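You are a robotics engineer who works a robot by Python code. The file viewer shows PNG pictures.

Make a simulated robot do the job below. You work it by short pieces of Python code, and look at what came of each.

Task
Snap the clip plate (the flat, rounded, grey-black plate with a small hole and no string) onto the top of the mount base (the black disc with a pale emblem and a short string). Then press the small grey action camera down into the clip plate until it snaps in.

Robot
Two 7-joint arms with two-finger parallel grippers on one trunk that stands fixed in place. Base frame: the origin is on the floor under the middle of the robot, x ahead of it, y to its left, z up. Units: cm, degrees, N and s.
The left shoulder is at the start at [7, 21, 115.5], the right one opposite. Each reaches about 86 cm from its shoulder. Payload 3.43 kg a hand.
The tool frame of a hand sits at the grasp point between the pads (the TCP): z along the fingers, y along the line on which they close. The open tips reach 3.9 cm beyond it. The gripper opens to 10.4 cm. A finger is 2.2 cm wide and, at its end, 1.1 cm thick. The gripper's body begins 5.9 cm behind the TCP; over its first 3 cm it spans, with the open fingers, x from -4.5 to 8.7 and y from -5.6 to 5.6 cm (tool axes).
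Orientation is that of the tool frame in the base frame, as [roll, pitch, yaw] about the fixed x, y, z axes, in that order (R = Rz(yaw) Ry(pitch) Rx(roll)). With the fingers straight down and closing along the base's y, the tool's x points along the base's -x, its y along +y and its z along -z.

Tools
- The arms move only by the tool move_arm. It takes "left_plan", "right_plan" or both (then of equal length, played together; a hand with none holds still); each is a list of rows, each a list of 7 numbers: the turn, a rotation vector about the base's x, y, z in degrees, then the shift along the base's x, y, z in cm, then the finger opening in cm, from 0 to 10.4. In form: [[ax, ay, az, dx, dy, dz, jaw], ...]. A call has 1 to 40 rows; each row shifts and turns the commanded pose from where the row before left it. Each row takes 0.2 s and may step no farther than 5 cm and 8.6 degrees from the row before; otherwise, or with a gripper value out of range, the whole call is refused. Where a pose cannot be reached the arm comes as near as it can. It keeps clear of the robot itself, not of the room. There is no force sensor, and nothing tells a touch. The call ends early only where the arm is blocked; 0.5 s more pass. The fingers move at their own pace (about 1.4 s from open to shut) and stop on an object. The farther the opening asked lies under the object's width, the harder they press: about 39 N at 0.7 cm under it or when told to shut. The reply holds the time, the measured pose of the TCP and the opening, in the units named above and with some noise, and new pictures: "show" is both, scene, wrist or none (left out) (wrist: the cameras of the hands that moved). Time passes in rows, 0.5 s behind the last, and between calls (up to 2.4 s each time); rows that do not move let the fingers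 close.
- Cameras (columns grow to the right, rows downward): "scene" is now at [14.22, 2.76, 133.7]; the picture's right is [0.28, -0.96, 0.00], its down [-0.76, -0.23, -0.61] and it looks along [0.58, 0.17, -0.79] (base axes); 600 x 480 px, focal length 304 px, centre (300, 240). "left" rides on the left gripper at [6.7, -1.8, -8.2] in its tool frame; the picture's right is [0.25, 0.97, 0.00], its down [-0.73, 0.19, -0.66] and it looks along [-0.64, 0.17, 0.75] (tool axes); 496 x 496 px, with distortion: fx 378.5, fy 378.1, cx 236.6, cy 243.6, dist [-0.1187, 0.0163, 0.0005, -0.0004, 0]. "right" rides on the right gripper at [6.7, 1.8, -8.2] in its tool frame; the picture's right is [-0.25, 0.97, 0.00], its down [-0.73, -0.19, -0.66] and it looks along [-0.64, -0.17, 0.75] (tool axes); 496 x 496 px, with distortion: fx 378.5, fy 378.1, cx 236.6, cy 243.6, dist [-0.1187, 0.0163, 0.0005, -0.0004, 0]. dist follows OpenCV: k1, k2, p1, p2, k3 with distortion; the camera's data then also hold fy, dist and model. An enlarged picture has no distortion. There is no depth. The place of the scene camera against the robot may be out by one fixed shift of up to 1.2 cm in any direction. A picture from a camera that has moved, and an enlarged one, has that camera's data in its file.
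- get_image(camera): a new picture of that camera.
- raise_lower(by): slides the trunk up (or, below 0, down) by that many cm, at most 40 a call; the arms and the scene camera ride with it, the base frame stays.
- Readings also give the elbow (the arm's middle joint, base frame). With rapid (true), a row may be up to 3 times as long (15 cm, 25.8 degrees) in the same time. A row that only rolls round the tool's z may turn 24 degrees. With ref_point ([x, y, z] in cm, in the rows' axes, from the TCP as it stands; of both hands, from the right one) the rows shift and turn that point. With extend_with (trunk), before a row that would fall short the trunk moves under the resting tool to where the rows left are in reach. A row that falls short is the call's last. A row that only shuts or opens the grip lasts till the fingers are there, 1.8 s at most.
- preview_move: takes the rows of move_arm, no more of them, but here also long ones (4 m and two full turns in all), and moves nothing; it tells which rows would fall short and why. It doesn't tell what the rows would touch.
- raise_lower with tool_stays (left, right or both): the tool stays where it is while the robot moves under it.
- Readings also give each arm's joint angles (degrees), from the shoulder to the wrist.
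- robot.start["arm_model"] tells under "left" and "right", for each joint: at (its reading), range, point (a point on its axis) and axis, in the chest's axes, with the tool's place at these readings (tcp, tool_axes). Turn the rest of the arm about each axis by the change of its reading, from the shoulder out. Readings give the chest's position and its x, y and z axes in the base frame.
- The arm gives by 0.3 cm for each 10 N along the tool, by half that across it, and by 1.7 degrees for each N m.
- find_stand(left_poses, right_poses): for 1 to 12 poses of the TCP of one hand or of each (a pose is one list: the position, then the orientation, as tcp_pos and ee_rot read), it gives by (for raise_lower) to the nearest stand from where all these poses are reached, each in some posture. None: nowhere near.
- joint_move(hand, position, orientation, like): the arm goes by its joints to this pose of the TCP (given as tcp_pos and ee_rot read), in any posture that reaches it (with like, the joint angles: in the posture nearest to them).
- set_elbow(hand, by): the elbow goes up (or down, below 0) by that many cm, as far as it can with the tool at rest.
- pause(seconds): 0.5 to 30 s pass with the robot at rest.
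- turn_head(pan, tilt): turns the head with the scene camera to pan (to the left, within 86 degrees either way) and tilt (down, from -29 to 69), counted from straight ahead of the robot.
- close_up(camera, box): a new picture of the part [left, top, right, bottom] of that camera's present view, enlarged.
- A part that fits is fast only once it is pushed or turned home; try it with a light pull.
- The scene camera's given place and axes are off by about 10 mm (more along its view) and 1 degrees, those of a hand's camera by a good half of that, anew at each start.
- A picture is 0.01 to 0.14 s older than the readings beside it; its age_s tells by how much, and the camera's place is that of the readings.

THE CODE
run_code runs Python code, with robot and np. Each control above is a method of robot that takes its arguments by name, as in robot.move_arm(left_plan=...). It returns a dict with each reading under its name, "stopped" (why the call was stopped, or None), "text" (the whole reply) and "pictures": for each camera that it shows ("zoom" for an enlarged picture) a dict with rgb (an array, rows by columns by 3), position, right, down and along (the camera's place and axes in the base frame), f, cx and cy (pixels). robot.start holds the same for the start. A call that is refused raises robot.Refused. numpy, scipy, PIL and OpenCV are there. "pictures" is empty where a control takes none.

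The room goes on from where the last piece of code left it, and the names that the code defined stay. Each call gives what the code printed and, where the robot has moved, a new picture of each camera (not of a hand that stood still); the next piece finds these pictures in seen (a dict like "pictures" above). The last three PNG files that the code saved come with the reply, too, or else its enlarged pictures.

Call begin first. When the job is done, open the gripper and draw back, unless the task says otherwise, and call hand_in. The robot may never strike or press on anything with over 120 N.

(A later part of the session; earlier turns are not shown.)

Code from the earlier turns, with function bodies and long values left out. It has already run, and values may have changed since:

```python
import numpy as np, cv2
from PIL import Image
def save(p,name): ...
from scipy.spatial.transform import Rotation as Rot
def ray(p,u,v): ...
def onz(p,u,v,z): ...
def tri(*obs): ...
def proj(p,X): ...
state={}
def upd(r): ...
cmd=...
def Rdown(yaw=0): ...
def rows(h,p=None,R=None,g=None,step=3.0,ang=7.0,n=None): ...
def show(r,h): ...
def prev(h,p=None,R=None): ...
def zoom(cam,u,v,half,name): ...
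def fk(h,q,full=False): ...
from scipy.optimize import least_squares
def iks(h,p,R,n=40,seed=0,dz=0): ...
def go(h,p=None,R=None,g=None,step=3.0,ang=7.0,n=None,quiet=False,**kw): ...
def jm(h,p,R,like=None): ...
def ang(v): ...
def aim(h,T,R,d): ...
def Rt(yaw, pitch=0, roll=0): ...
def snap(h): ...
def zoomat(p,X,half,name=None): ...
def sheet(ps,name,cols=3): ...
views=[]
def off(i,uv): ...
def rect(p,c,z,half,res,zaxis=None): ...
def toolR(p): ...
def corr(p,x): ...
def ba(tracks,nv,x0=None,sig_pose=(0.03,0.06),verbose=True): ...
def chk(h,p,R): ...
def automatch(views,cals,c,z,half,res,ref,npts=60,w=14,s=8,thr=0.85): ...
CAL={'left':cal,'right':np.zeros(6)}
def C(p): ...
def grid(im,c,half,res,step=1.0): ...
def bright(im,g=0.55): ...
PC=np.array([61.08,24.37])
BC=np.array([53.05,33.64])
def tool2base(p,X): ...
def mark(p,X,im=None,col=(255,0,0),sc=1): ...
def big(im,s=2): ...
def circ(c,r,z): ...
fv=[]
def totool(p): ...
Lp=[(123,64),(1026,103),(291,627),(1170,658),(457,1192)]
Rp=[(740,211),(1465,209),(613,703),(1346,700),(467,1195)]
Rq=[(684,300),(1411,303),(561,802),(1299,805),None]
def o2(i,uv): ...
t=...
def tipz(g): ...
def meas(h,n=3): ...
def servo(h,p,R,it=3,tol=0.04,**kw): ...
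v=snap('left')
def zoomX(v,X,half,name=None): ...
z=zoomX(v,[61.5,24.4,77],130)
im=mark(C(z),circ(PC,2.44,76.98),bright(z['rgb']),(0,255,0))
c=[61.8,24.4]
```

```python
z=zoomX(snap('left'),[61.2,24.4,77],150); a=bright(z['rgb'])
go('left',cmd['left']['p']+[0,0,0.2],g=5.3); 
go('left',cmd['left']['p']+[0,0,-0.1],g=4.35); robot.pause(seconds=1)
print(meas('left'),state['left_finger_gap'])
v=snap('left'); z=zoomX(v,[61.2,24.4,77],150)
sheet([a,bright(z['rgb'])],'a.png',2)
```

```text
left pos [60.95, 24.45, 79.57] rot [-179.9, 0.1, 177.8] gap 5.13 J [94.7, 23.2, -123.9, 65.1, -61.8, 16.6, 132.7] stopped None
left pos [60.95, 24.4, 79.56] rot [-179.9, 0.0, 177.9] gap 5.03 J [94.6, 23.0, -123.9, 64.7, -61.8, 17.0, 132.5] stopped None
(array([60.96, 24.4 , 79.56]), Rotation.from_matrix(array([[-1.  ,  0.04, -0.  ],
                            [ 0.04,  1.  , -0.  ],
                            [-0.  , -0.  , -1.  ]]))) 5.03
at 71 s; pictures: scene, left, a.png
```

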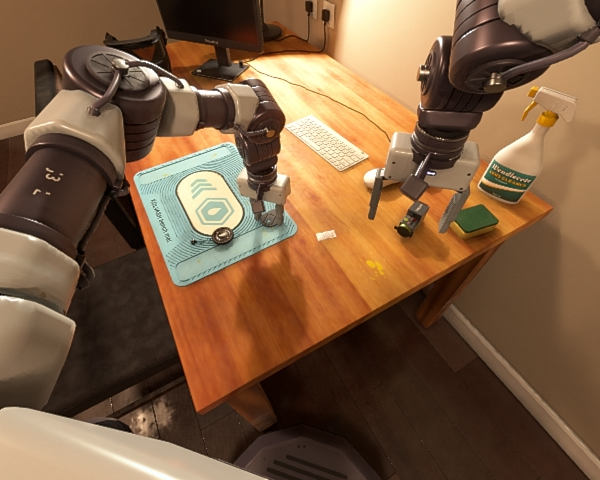

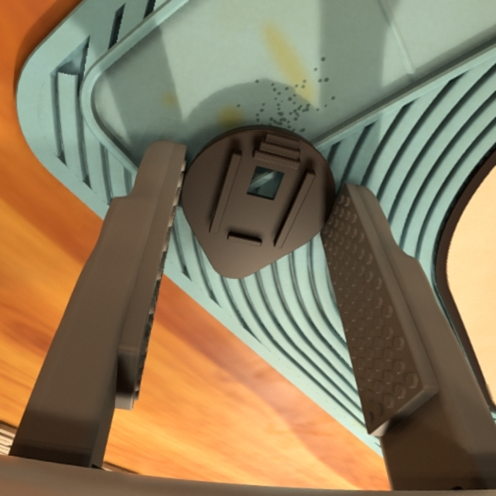

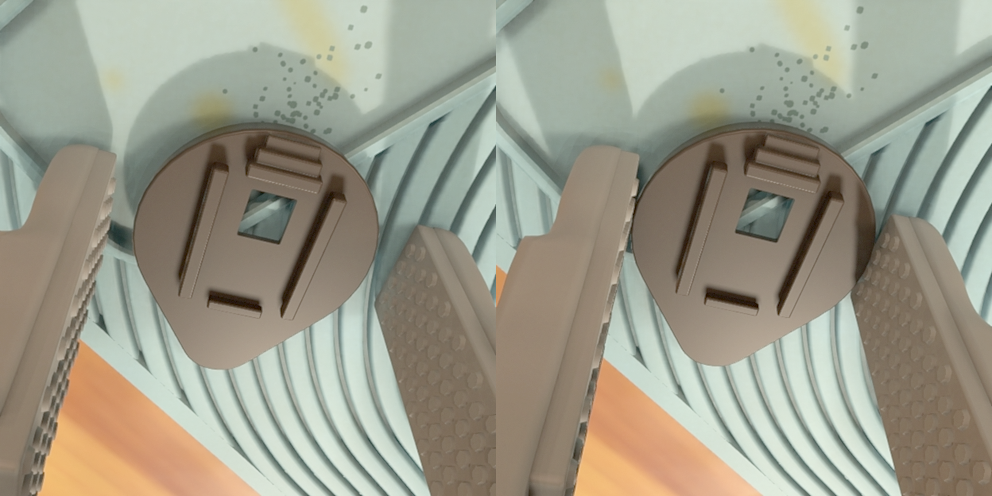

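```python
zs=robot.close_up(camera='scene',box=[240,190,300,238])['pictures']['zoom']; Image.fromarray(bright(zs['rgb'],0.7)).save('a.png')
zl=zoomX(v,tool2base(v,[0,-2.5,2.6]),45); zr=zoomX(v,tool2base(v,[0,2.5,2.6]),45)
ims=[]
for zz_,s in((zl,-1),(zr,1)):
    im=bright(zz_['rgb'])
    for zt,col in((2.6,(255,0,0)),(2.85,(0,255,0)),(3.1,(0,0,255))):
        im=mark(C(zz_),tool2base(v,[[x,s*2.6,zt] for x in(-1.05,0,1.1)]),im,col)
    ims.append(im)
sheet(ims,'b.png',2)
```

```text
at 71 s; pictures: a.png, b.png
```

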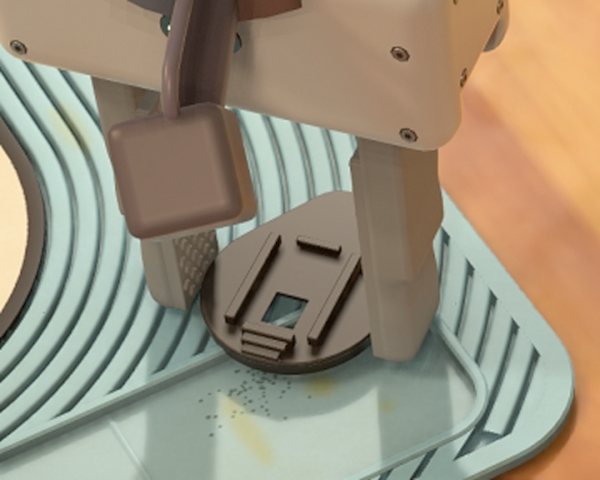

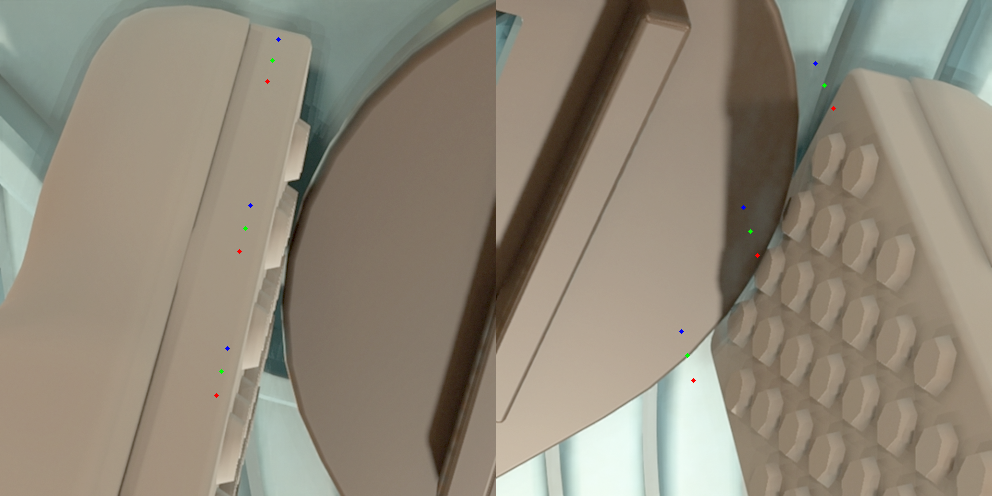

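```python
allv=views+fv+[v,zl,zr]
TT=[totool(p) for p in allv]
print(np.array([t['position'] for t in TT]))
print(np.array([t['along'] for t in TT]).std(0)*57)
CAMT={'left':{k:np.median([t[k] for t in TT],0) for k in('position','right','down','along')}}
def T_(p):
    q=dict(p); q.update(CAMT[p['h']]); return corr(q,CAL[p['h']])
for zz_,uv,s in((zl,(312,38),-1),(zr,(850-496,68),1),(zr,(712-496,340),1)):
    o,d=ray(T_(zz_),*uv); print([o+d*(x-o[0])/d[0] for x in((1.1,1.0) if uv[1]<100 else(-1.1,-1.0))])
for i in range(4):
    p=snap('left'); print(p['tcp'],p['rot'],p['position'],totool(p)['position'])
```

```text
[[ 6.6  -1.91 -8.18]
 [ 6.69 -1.93 -8.1 ]
 [ 6.67 -1.72 -8.16]
 [ 6.73 -1.79 -8.02]
 [ 6.78 -1.62 -8.11]
 [ 6.77 -1.68 -8.18]
 [ 6.75 -1.87 -8.12]
 [ 6.73 -1.74 -8.21]
 [ 6.64 -1.61 -8.25]
 [ 6.53 -1.71 -8.28]
 [ 6.6  -1.83 -8.23]
 [ 6.59 -1.81 -8.25]
 [ 6.59 -1.83 -8.25]
 [ 6.61 -1.8  -8.25]
 [ 6.64 -1.65 -8.11]
 [ 6.79 -1.65 -8.14]
 [ 6.79 -1.65 -8.14]
 [ 6.79 -1.65 -8.14]]
[0.04 0.06 0.04]
[array([ 1.1 , -2.49,  2.93]), array([ 1.  , -2.49,  3.13])]
[array([1.1 , 2.66, 2.88]), array([1.  , 2.75, 3.08])]
[array([-1.1 ,  2.7 ,  2.95]), array([-1.  ,  2.64,  2.81])]
[60.96 24.4  79.56] [-179.9    0.   177.8] [54.11 23.03 87.7 ] [ 6.79 -1.65 -8.14]
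[60.96 24.4  79.56] [-179.9    0.   177.8] [54.11 23.03 87.7 ] [ 6.79 -1.65 -8.14]
[60.96 24.4  79.56] [-179.9    0.   177.8] [54.11 23.03 87.7 ] [ 6.79 -1.65 -8.14]
[60.96 24.4  79.56] [-179.9    0.   177.8] [54.11 23.03 87.7 ] [ 6.79 -1.65 -8.14]
at 73 s; pictures: scene
```

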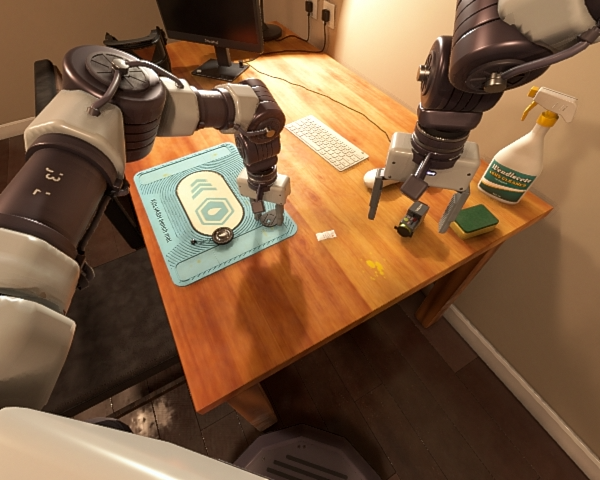

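```python
def tipz(g): return float(np.interp(g,[0,2.47,4.88,7.0,10.4],[2.15,2.48,2.88,3.3,3.9]))
z0=zoomX(v,[61.2,24.4,77],110)
go('left',cmd['left']['p']+[0,0,1.2],step=0.4)
go('left',cmd['left']['p']+[0,0,2.0],step=1.0)
v2=snap('left')
def zoomT(v,Xt,half):
    u,w=proj(T_(v),Xt)[0]; u=int(np.clip(u,half,496-half)); w=int(np.clip(w,half,496-half))
    z=dict(robot.close_up(camera=v['h'],box=[u-half,w-half,u+half,w+half])['pictures']['zoom']); z.update(tcp=v['tcp'],rot=v['rot'],h=v['h']); return z
z1=zoomT(v2,[-0.3,0,2.55],110)
sheet([bright(z0['rgb']),bright(z1['rgb'])],'a.png',2); print(z0['cx'],z0['cy'],z1['cx'],z1['cy'])
```

```text
left pos [60.93, 24.66, 80.5] rot [-179.9, 0.0, 177.9] gap 5.03 J [95.7, 23.4, -123.5, 65.6, -62.9, 17.1, 132.6] stopped None
left pos [60.72, 24.61, 82.57] rot [-179.8, 0.0, 177.8] gap 4.4 J [97.9, 24.3, -122.5, 67.6, -64.9, 17.4, 132.9] stopped None
214.7 332.1 210.0 336.6
at 76 s; pictures: scene, left, a.png
```

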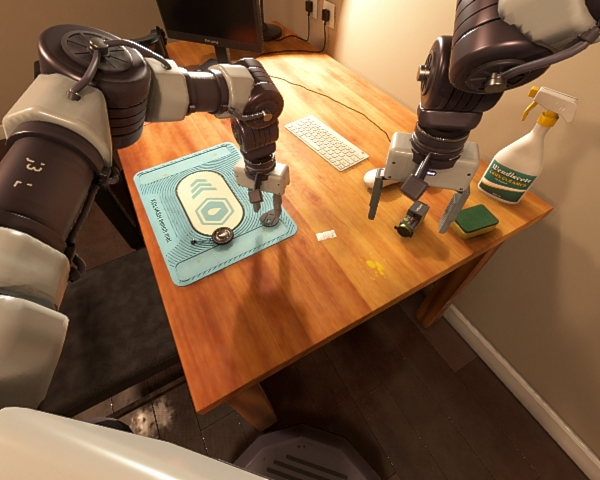

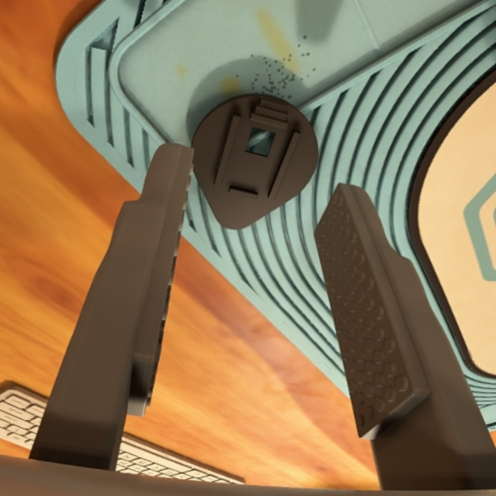

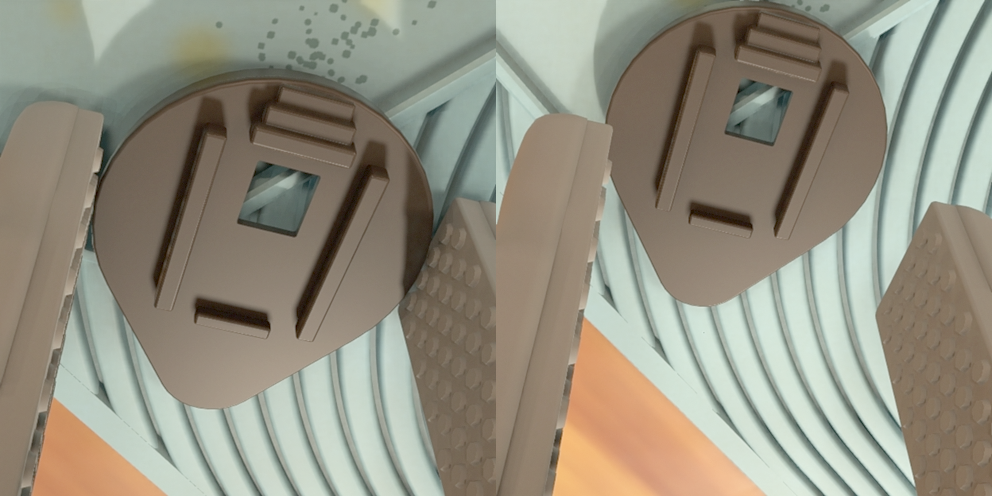

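```python
go('left',g=5.6,quiet=True)
v=snap('left'); z=zoomX(v,[61.5,24.4,77],110)
c=[61.8,24.4]
def campose(p):
    R=toolR(p); return p['position']-R.apply(CAMT[p['h']]['position'])
print(v['tcp'],campose(v),cmd['left']['p'],CAMT['left']['position'])
sheet([bright(z['rgb']),grid(bright(rect(C(z),c,76.98,3.968,0.016)),c,3.968,0.016)],'a.png',2)
zs=robot.close_up(camera='scene',box=[245,195,295,235])['pictures']['zoom']; Image.fromarray(bright(zs['rgb'],0.7)).save('b.png')
```

```text
[60.75 24.52 82.62] [60.79 24.41 82.59] [60.86 24.37 82.51] [ 6.68 -1.73 -8.17]
at 77 s; pictures: scene, left, a.png, b.png
```

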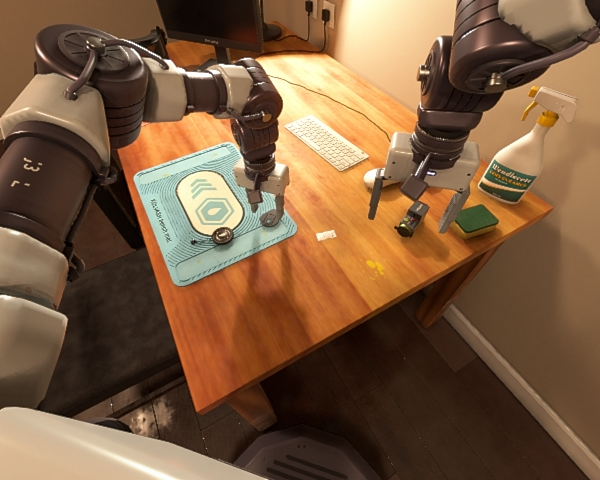

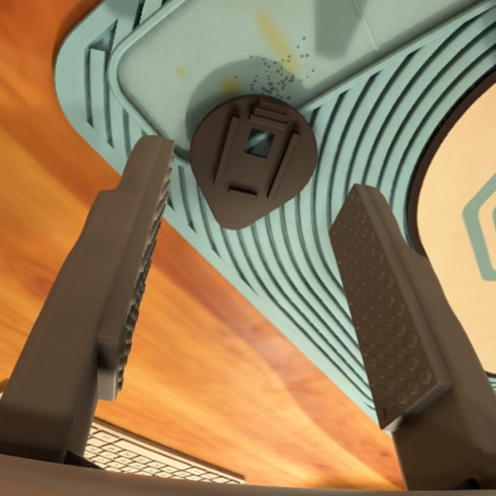

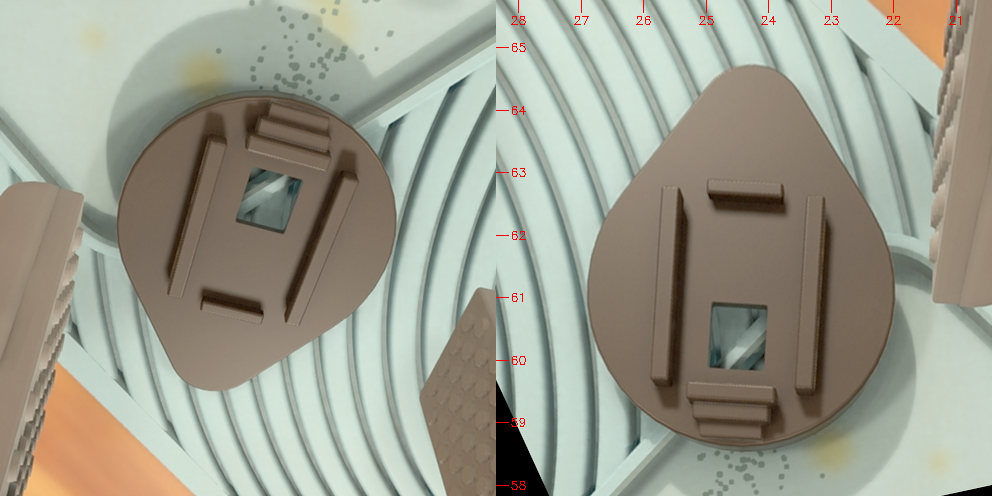

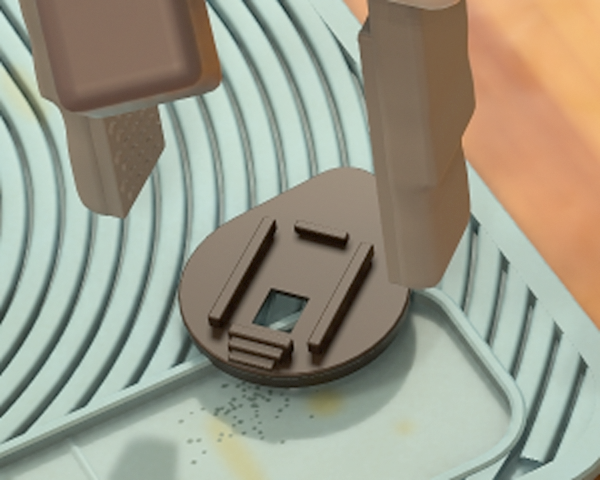

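```python
def st(h='left'):
    p=snap(h); print('cmd',cmd[h]['p'],'tcp',p['tcp'],'camtcp',campose(p),'rot',p['rot'],'gap',state[h+'_finger_gap']); return p
go('left',[60.95,24.37,80.2],step=1,quiet=True); st()
for zc in (79.7,79.4,79.15,78.9):
    go('left',[60.95,24.37,zc],quiet=True); v=st()
zl=zoomT(v,[0,-2.6,2.8],45); zr=zoomT(v,[0,2.6,2.8],45)
sheet([bright(zl['rgb']),bright(zr['rgb'])],'a.png',2)
zs=robot.close_up(camera='scene',box=[245,195,295,235])['pictures']['zoom']; Image.fromarray(bright(zs['rgb'],0.7)).save('b.png')
```

```text
cmd [60.95 24.37 80.2 ] tcp [61.18 24.4  80.22] camtcp [61.2  24.57 80.13] rot [-179.9    0.5  177.8] gap 5.6
cmd [60.95 24.37 79.7 ] tcp [61.02 24.57 79.81] camtcp [61.12 24.49 79.81] rot [-179.9    0.5  177.8] gap 5.6
cmd [60.95 24.37 79.4 ] tcp [61.05 24.45 79.44] camtcp [61.07 24.45 79.47] rot [180.    0.1 177.8] gap 5.6
cmd [60.95 24.37 79.15] tcp [61.05 24.45 79.43] camtcp [61.08 24.44 79.46] rot [180.    0.1 177.8] gap 5.6
cmd [60.95 24.37 78.9 ] tcp [61.05 24.44 79.43] camtcp [60.95 24.57 79.38] rot [179.8   0.3 177.9] gap 5.6
at 83 s; pictures: scene, left, a.png, b.png
```

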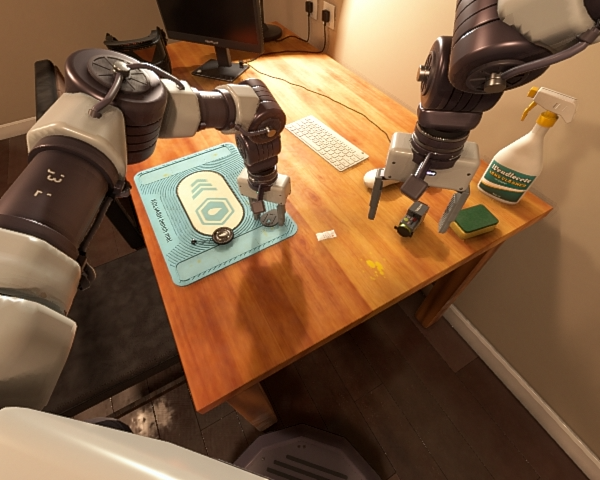

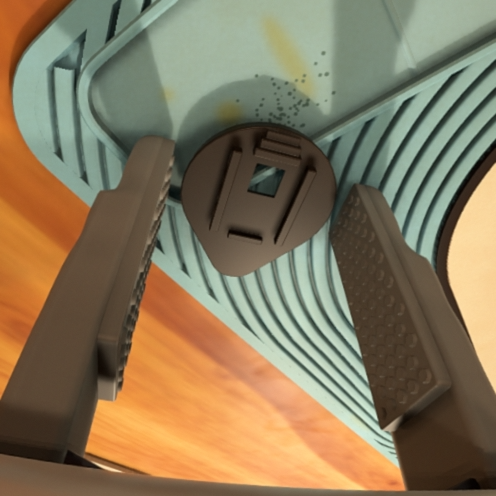

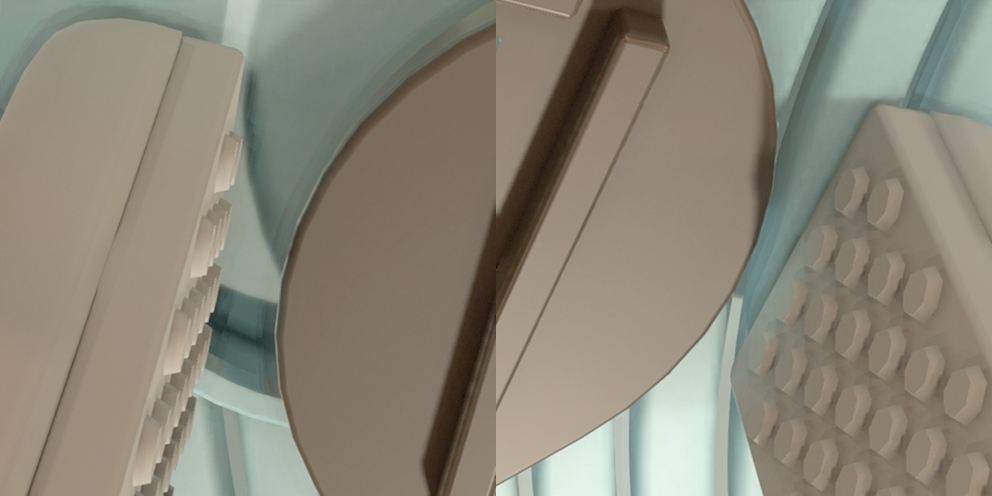

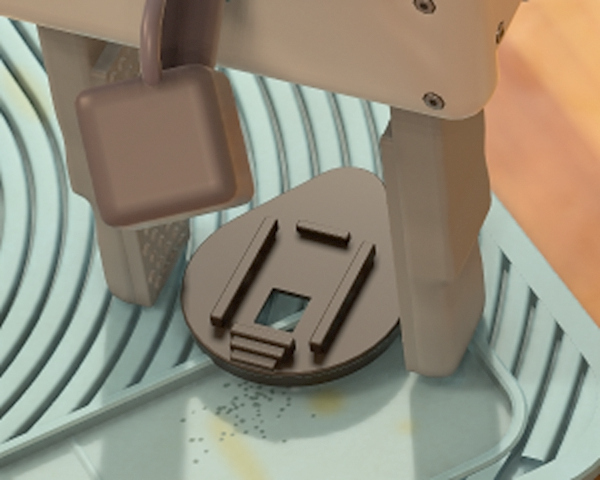

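```python
go('left',[60.95,24.37,79.0],g=4.65,quiet=True); robot.pause(seconds=1); v=st()
zl=zoomT(v,[0,-2.6,2.8],45); zr=zoomT(v,[0,2.6,2.8],45); z0=zoomT(v,[-0.3,0,2.55],110)
go('left',[60.95,24.37,79.8],step=0.2,quiet=True); v=st()
z1=zoomT(v,[-0.3,0,2.55],110)
robot.pause(seconds=2); v=st(); z2=zoomT(v,[-0.3,0,2.55],110)
zl2=zoomT(v,[0,-2.6,2.8],45); zr2=zoomT(v,[0,2.6,2.8],45)
sheet([bright(p['rgb']) for p in(zl,zr,z0,zl2,zr2,z2)],'a.png',3)
```

```text
cmd [60.95 24.37 79.  ] tcp [60.92 24.33 79.38] camtcp [61.09 24.35 79.28] rot [179.9   0.3 177.8] gap 5.06
cmd [60.95 24.37 79.8 ] tcp [61.04 24.48 79.75] camtcp [60.95 24.32 79.79] rot [179.8   0.3 177.7] gap 5.06
cmd [60.95 24.37 79.8 ] tcp [61.04 24.48 79.74] camtcp [60.95 24.33 79.77] rot [179.8   0.3 177.8] gap 5.06
at 89 s; pictures: scene, left, a.png
```

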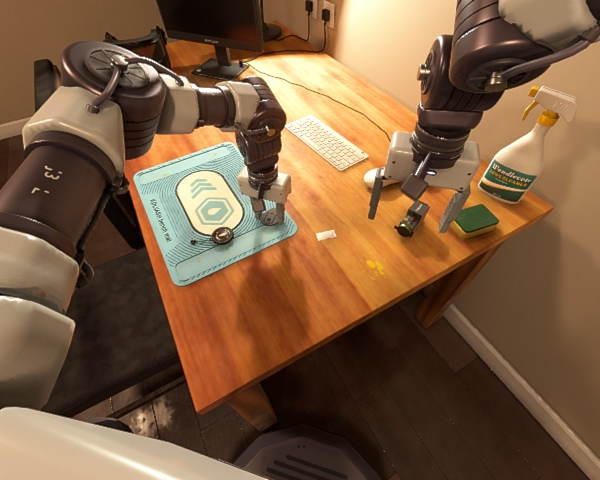

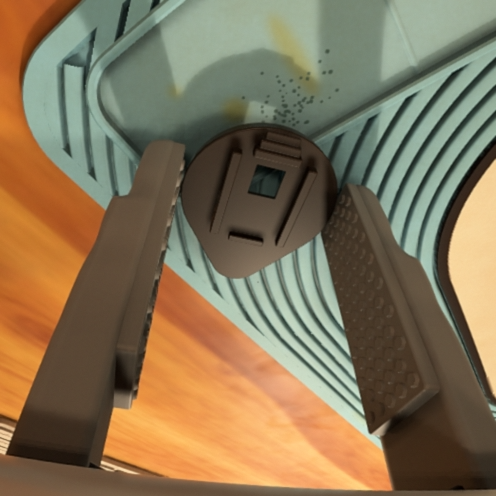

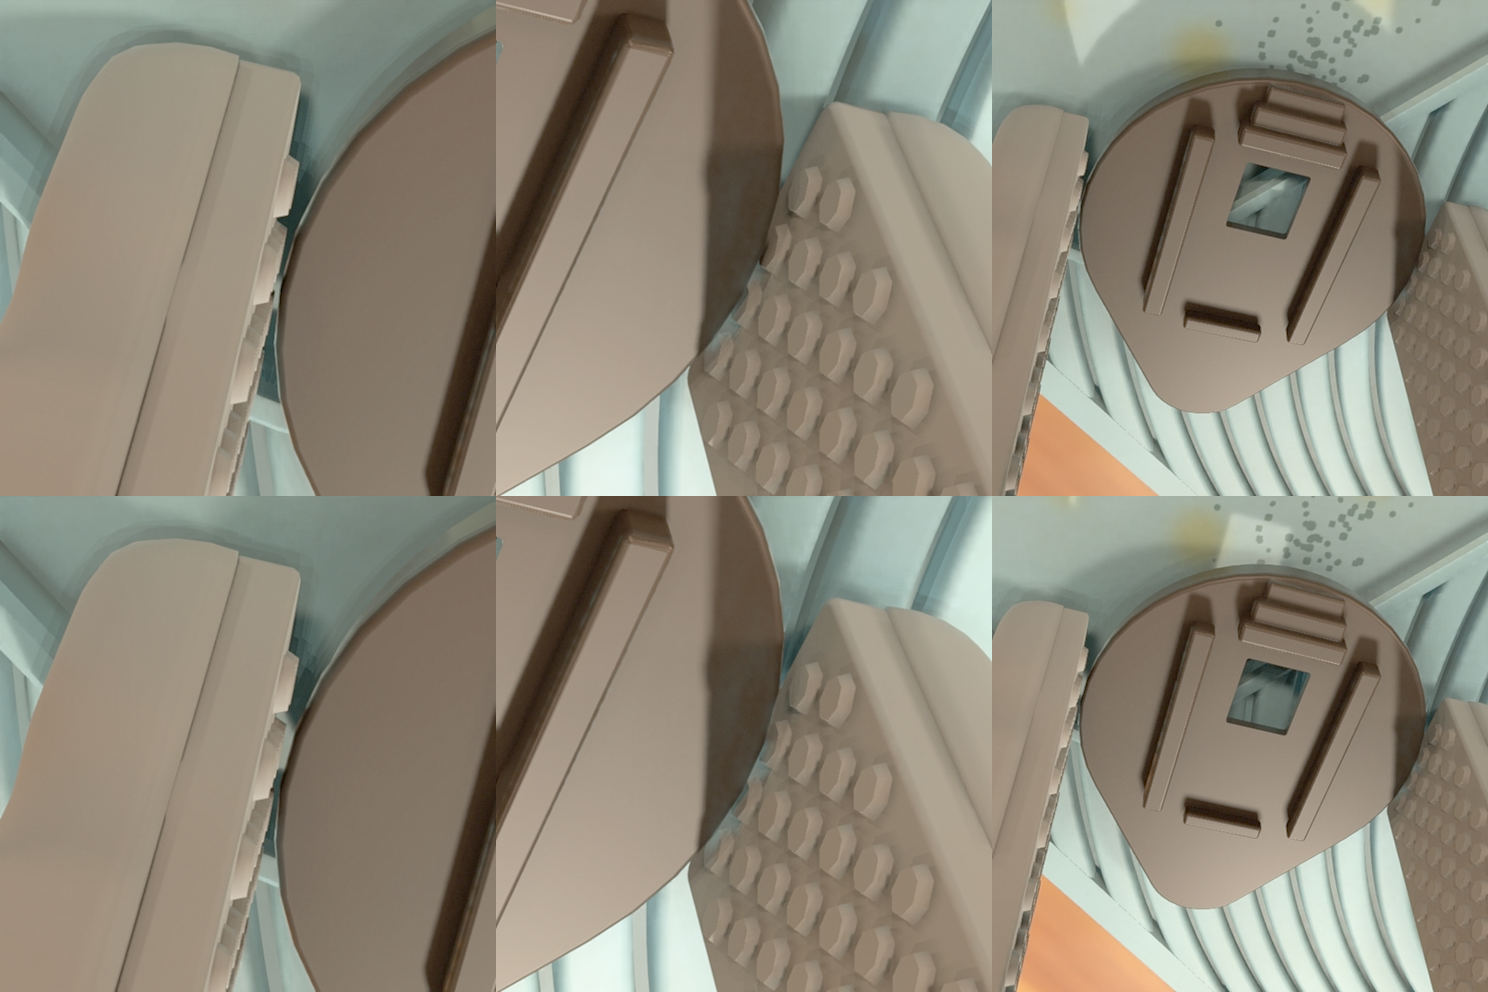

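```python
def inhand(v): return zoomT(v,[-0.3,0,2.55],110)
def shift(a,b,box=(130,100,400,360)):
    x0,y0,x1,y1=box
    A=cv2.cvtColor(a['rgb'],cv2.COLOR_RGB2GRAY).astype('f4');Bm=cv2.cvtColor(b['rgb'],cv2.COLOR_RGB2GRAY).astype('f4')
    m=cv2.matchTemplate(Bm,A[y0:y1,x0:x1],cv2.TM_CCOEFF_NORMED);_,mx,_,l=cv2.minMaxLoc(m); return l[0]-x0,l[1]-y0,round(mx,2)
zs=[]
for zc in (80.3,80.8,81.2):
    go('left',[60.95,24.37,zc],step=0.2,quiet=True); v=st(); zs.append(inhand(v)); print(shift(z2,zs[-1]))
    if state['left_finger_gap']<4.9: break
sheet([bright(p['rgb']) for p in zs],'a.png',3)
```

```text
cmd [60.95 24.37 80.3 ] tcp [61.01 24.47 80.22] camtcp [61.08 24.48 80.32] rot [179.8   0.3 177.8] gap 5.06
(0, 0, 0.96)
cmd [60.95 24.37 80.8 ] tcp [60.89 24.5  80.82] camtcp [61.05 24.44 80.86] rot [179.7   0.3 177.8] gap 5.06
(0, 0, 0.88)
cmd [60.95 24.37 81.2 ] tcp [61.01 24.37 81.1 ] camtcp [60.99 24.39 81.19] rot [179.7   0.3 177.7] gap 5.06
(0, 0, 0.86)
at 93 s; pictures: scene, left, a.png
```

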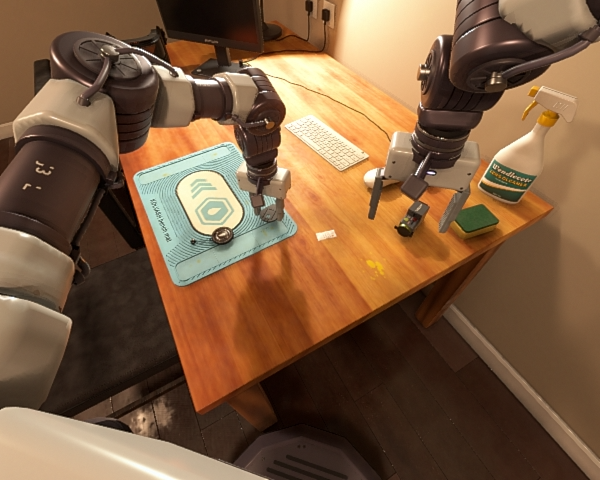

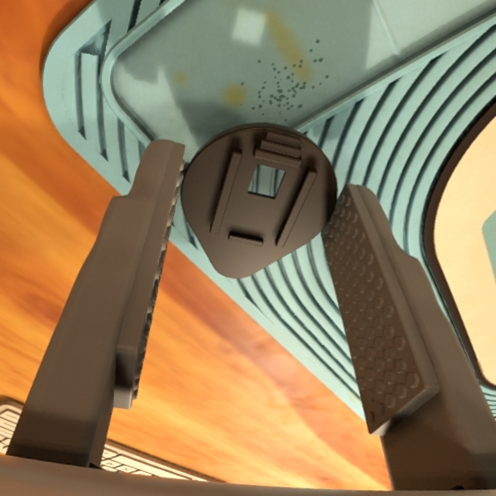

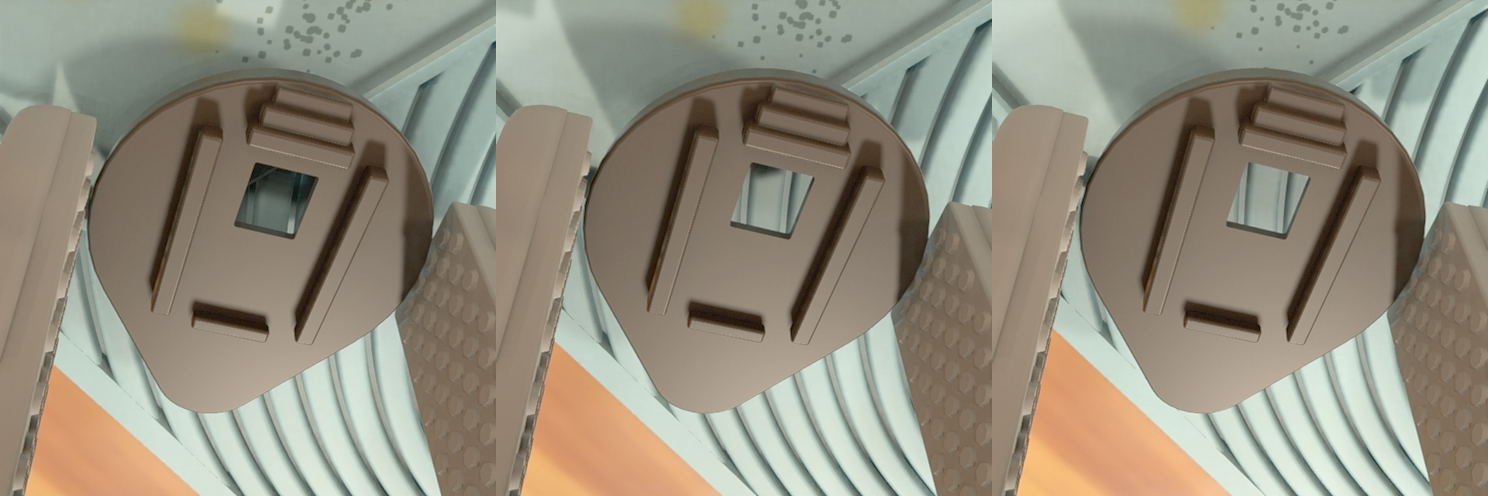

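```python
def flipT(t):  # tool frame -> upright frame (x=-xt, y=yt, z=-zt)
    q=dict(t); F=np.array([-1,1,-1])
    for k in('position','right','down','along'): q[k]=t[k]*F
    return q
zin=zs[-1]
sheet([grid(bright(rect(flipT(T_(zin)),[0.7,0],zt,3.968,0.016)),[0.7,0],3.968,0.016) for zt in(-2.35,-2.6)],'a.png',2)
def yawrows(h,dyaw,dp=(0,0,0),ang=5):
    n=int(np.ceil(abs(dyaw)/ang)); return [[0,0,dyaw/n,*(np.array(dp)/n),cmd[h]['g']]]*n
print(robot.preview_move(left_plan=[[0,0,-115,0,0,0,4.65],[0,0,-115,0,0,0,4.65],[0,0,0,-8,9.3,0,4.65]])['text'])
```

```text
every row is in reach
at 93 s; pictures: scene, a.png
```

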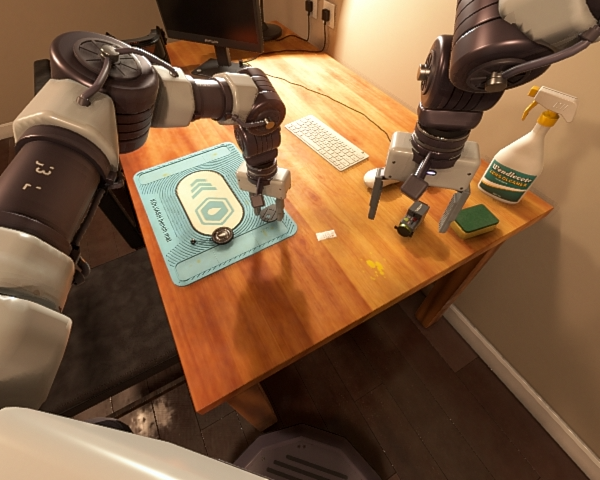

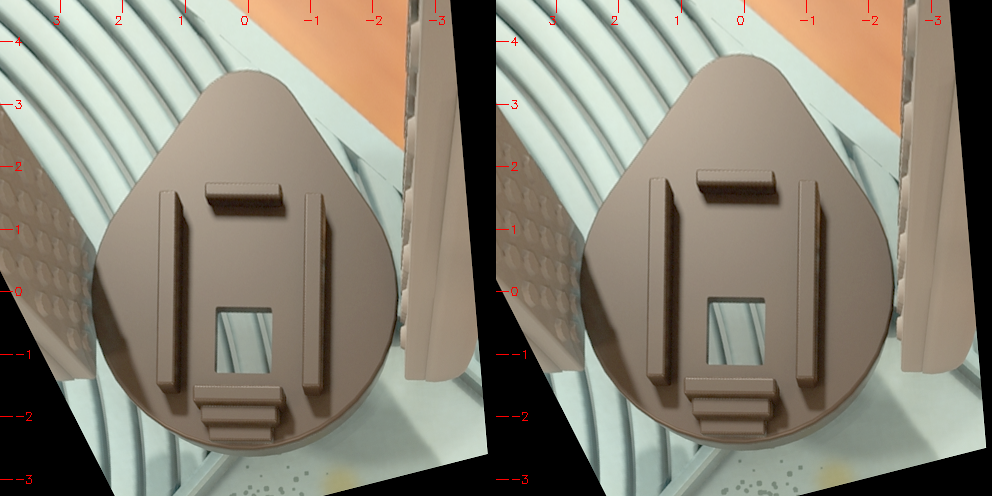

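```python
PO=np.array([-0.09,0.04])
go('left',[60.5,25,81.6],Rt(-80),step=0.3,ang=4); 
if state['left_finger_gap']>4.9: go('left',[60,25.5,81.6],Rt(-160),ang=4)
if state['left_finger_gap']>4.9: go('left',[58,28,81.6],Rt(-232.1),ang=4)
v=st(); z=inhand(v); print(shift(z2,z))
zbase=zoomX(v,[*BC,77.3],80)
sheet([bright(z['rgb']),grid(bright(rect(C(zbase),BC,77.3,3.968,0.016)),BC,3.968,0.016)],'a.png',2)
```

```text
left pos [60.72, 25.18, 81.65] rot [-179.7, 0.2, 99.7] gap 5.06 J [98.3, 24.1, -126.6, 68.0, -61.1, 19.0, 56.2] stopped None
left pos [60.26, 25.51, 81.68] rot [179.7, 0.0, 19.9] gap 5.06 J [98.4, 25.5, -125.2, 69.7, -62.1, 17.7, -23.9] stopped None
left pos [58.16, 27.97, 81.48] rot [179.5, -0.1, -52.0] gap 5.06 J [98.9, 30.9, -124.2, 75.5, -62.8, 14.8, -96.2] stopped None
cmd [58.  28.  81.6] tcp [58.17 27.96 81.5 ] camtcp [58.31 27.87 81.56] rot [179.6  -0.1 -52. ] gap 5.06
(14, 52, 0.48)
at 107 s; pictures: scene, left, a.png
```

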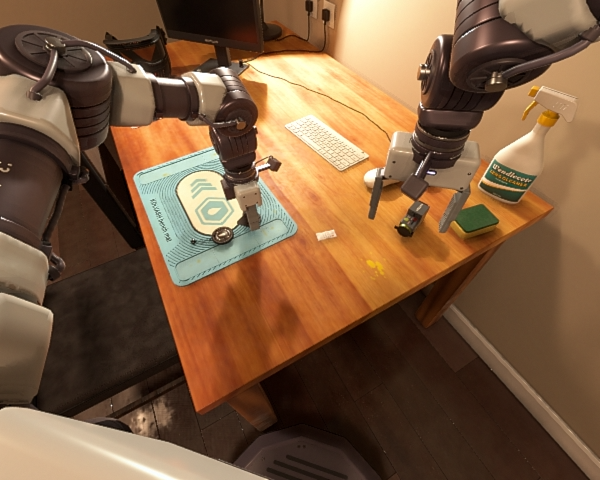

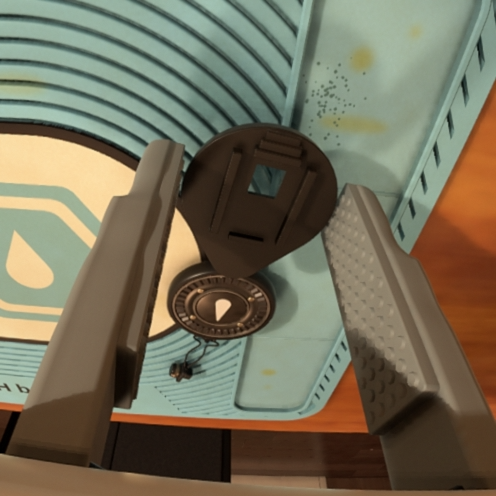

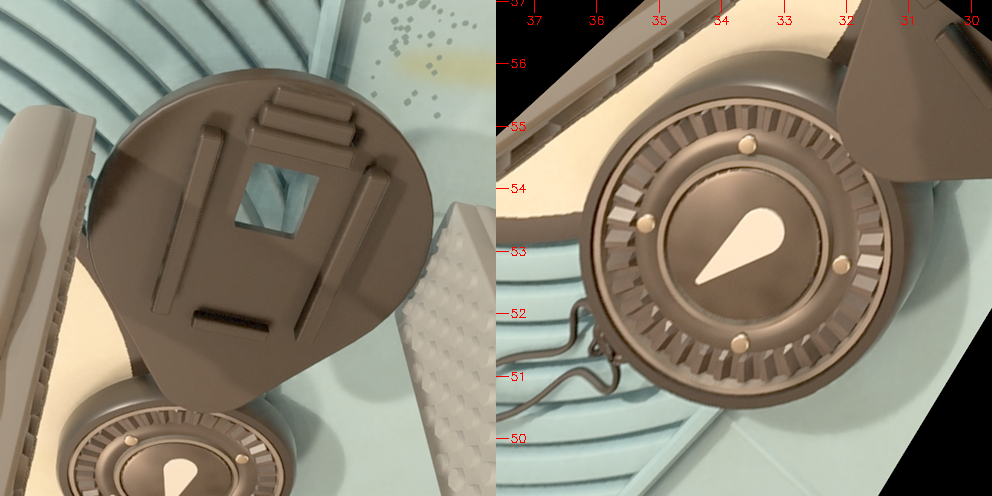

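```python
BC=np.array([53.07,33.64])
go('left',[52.9,33.76,81.4],step=0.8,quiet=True); v=st()
go('left',[52.9,33.76,80.8],step=0.3,quiet=True); v=st()
z=zoomT(v,[0.3,0,2.9],125)
t=flipT(T_(z))
zb_=77.3-campose(v)[2]
im=grid(bright(rect(t,[0,0],zb_,3.968,0.016)),[0,0],3.968,0.016)
im2=mark(C(z),circ(BC,2.6,77.15),bright(z['rgb']),(0,255,0))
im2=mark(C(z),circ(BC,2.35,77.3),im2,(255,0,0))
sheet([im2,im],'a.png',2)
zs_=robot.close_up(camera='scene',box=[198,212,248,252])['pictures']['zoom']; Image.fromarray(bright(zs_['rgb'],0.7)).save('b.png')
```

```text
cmd [52.9  33.76 81.4 ] tcp [52.93 33.74 81.48] camtcp [53.09 33.7  81.37] rot [179.6  -0.1 -52. ] gap 5.06
cmd [52.9  33.76 80.8 ] tcp [52.91 33.78 80.94] camtcp [53.02 33.72 80.82] rot [179.6  -0.1 -52. ] gap 5.06
at 112 s; pictures: scene, left, a.png, b.png
```

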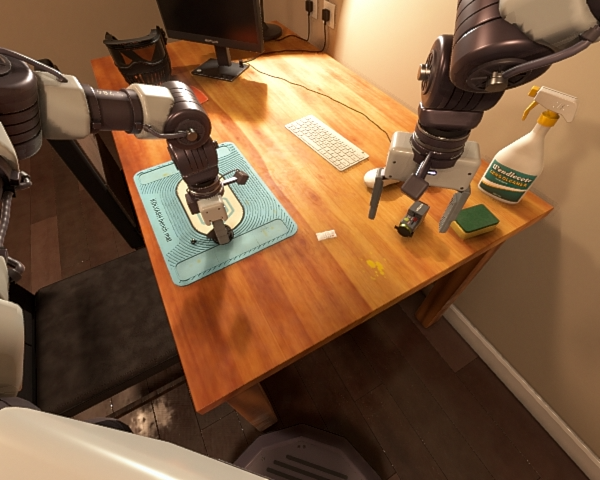

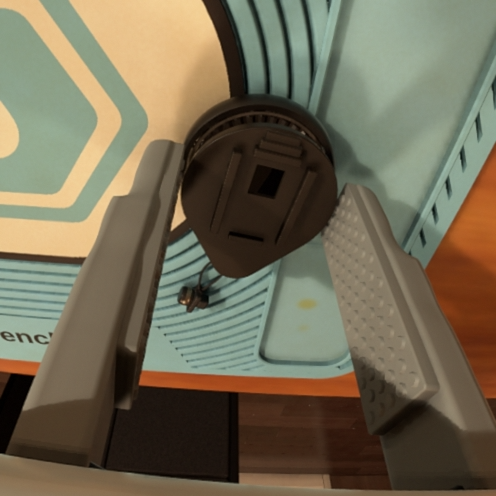

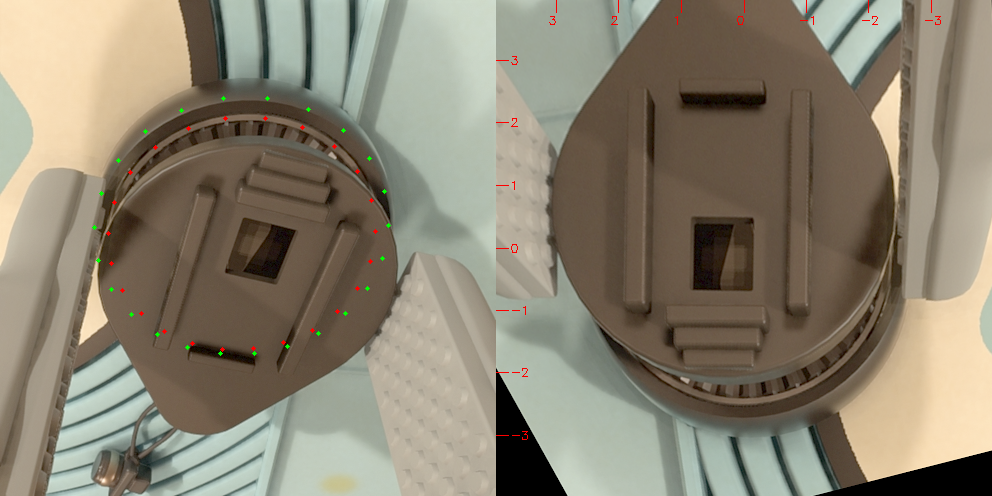

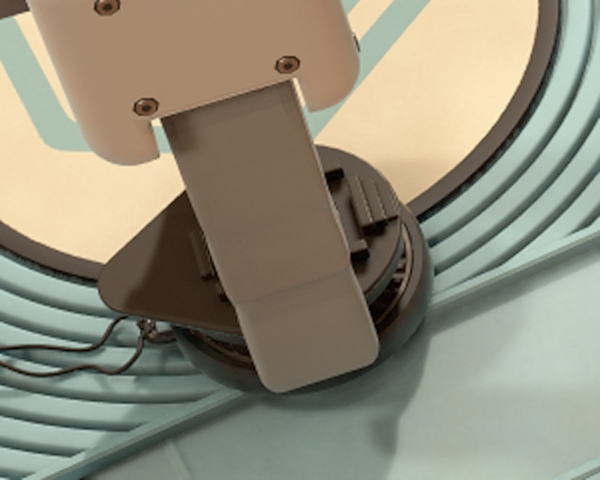

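```python
zs=[]
for zc in (80.4,80.15,79.9,79.65,79.4):
    go('left',[52.93,33.74,zc],quiet=True); v=st(); zs.append(zoomT(v,[0.3,0,2.9],125))
zs_=robot.close_up(camera='scene',box=[198,212,248,252])['pictures']['zoom']; Image.fromarray(bright(zs_['rgb'],0.6)).save('b.png')
sheet([bright(p['rgb']) for p in zs],'a.png',3)
```

```text
cmd [52.93 33.74 80.4 ] tcp [52.98 33.63 80.45] camtcp [53.07 33.59 80.5 ] rot [179.6  -0.1 -52. ] gap 5.06
cmd [52.93 33.74 80.15] tcp [52.94 33.82 80.33] camtcp [53.09 33.62 80.24] rot [179.6  -0.1 -52. ] gap 5.06
cmd [52.93 33.74 79.9 ] tcp [52.95 33.8  80.31] camtcp [53.09 33.64 80.22] rot [179.7   0.  -52. ] gap 5.06
cmd [52.93 33.74 79.65] tcp [53.12 33.7  80.27] camtcp [53.24 33.63 80.18] rot [179.8  -0.1 -52.1] gap 5.06
cmd [52.93 33.74 79.4 ] tcp [53.11 33.7  80.27] camtcp [53.24 33.65 80.29] rot [179.9  -0.1 -51.9] gap 5.06
at 117 s; pictures: scene, left, b.png, a.png
```

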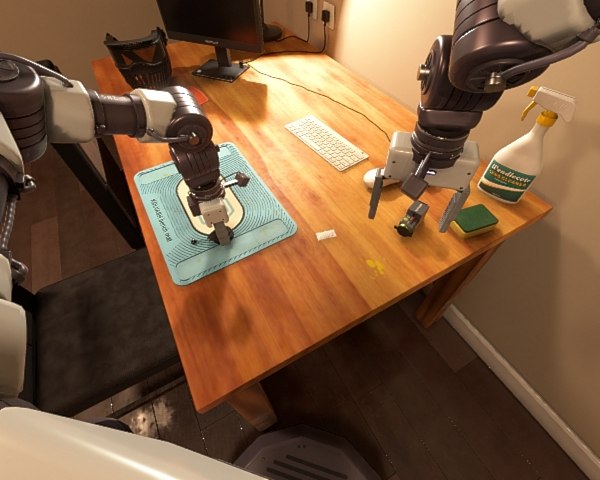

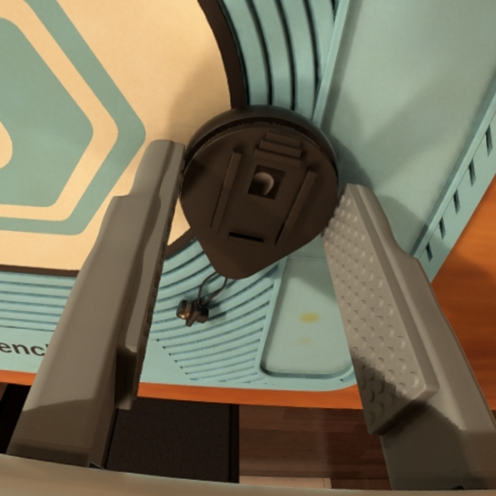

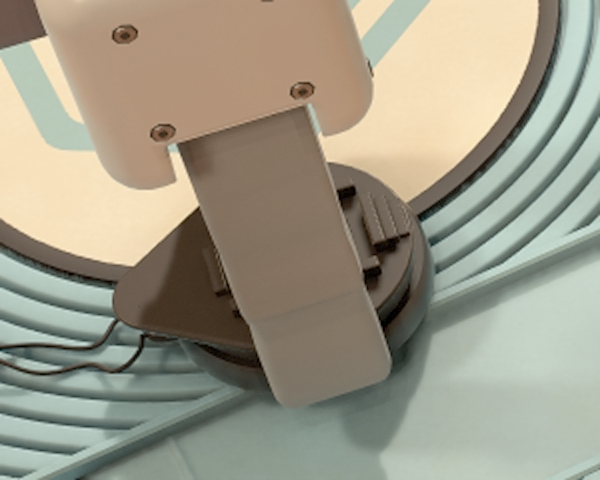

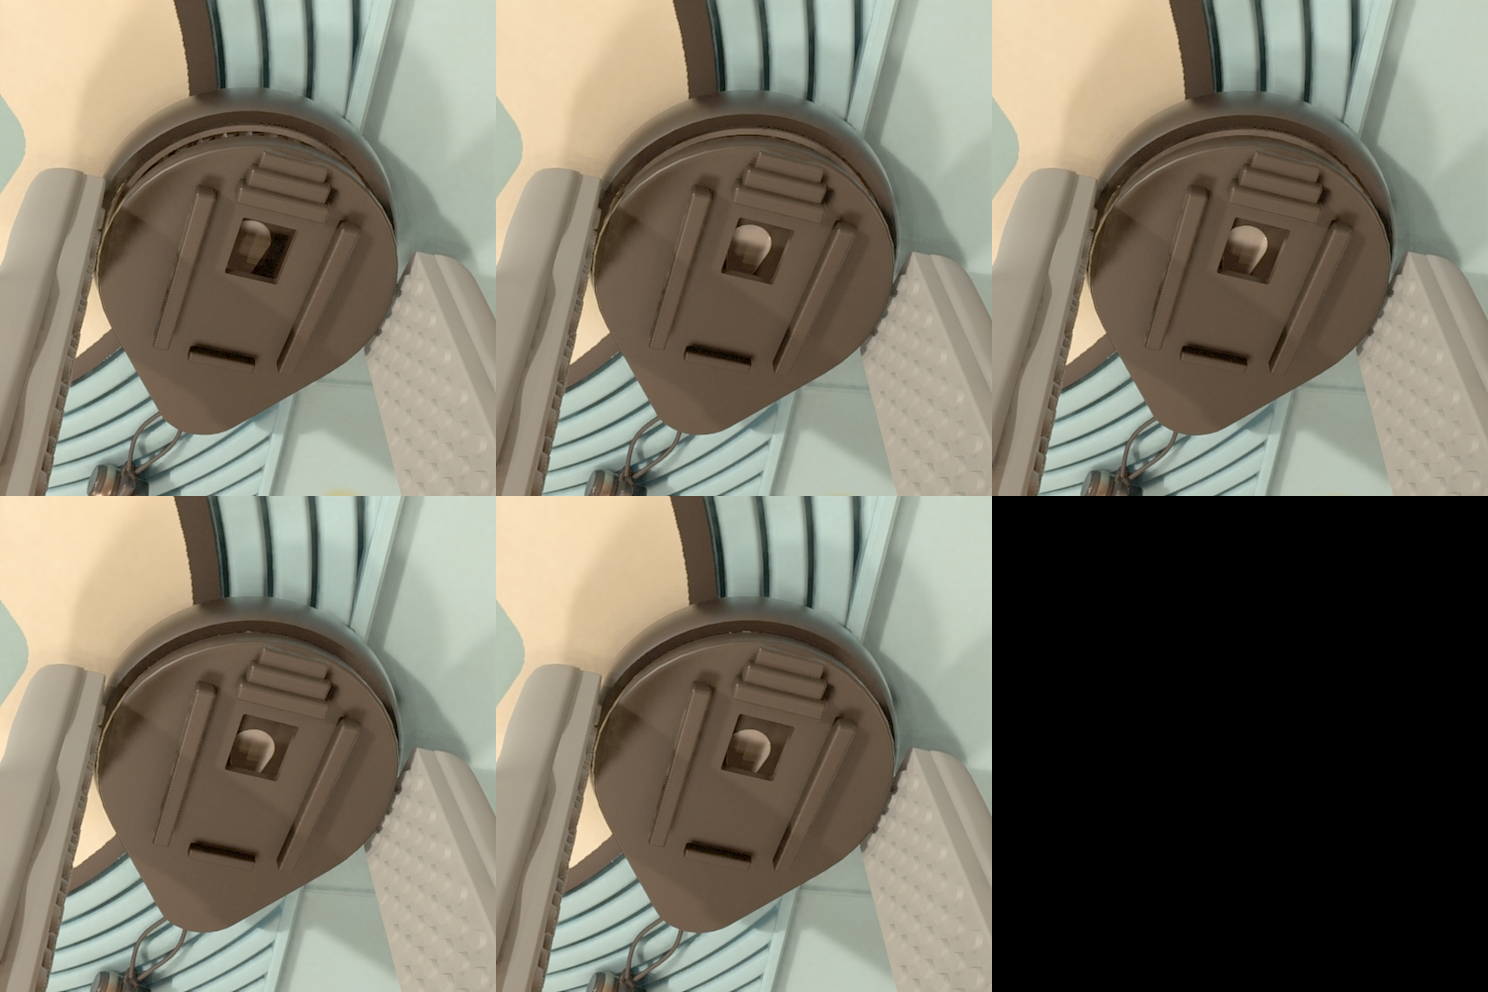

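```python
zs=[zs[-1]]; sc=[zs_]
for zc in (80.2,80.7):
    go('left',[53.0,33.72,zc],step=0.2,quiet=True); v=st(); zs.append(zoomT(v,[0.3,0,2.9],125))
    sc.append(robot.close_up(camera='scene',box=[198,212,248,252])['pictures']['zoom'])
sheet([bright(p['rgb']) for p in zs],'a.png',3); sheet([bright(p['rgb'],0.6) for p in sc],'b.png',3)
```

```text
cmd [53.   33.72 80.2 ] tcp [53.08 33.65 80.3 ] camtcp [53.26 33.66 80.22] rot [179.8  -0.1 -51.9] gap 5.06
cmd [53.   33.72 80.7 ] tcp [53.19 33.72 80.75] camtcp [53.27 33.7  80.7 ] rot [179.8   0.  -51.9] gap 5.06
at 120 s; pictures: scene, left, a.png, b.png
```

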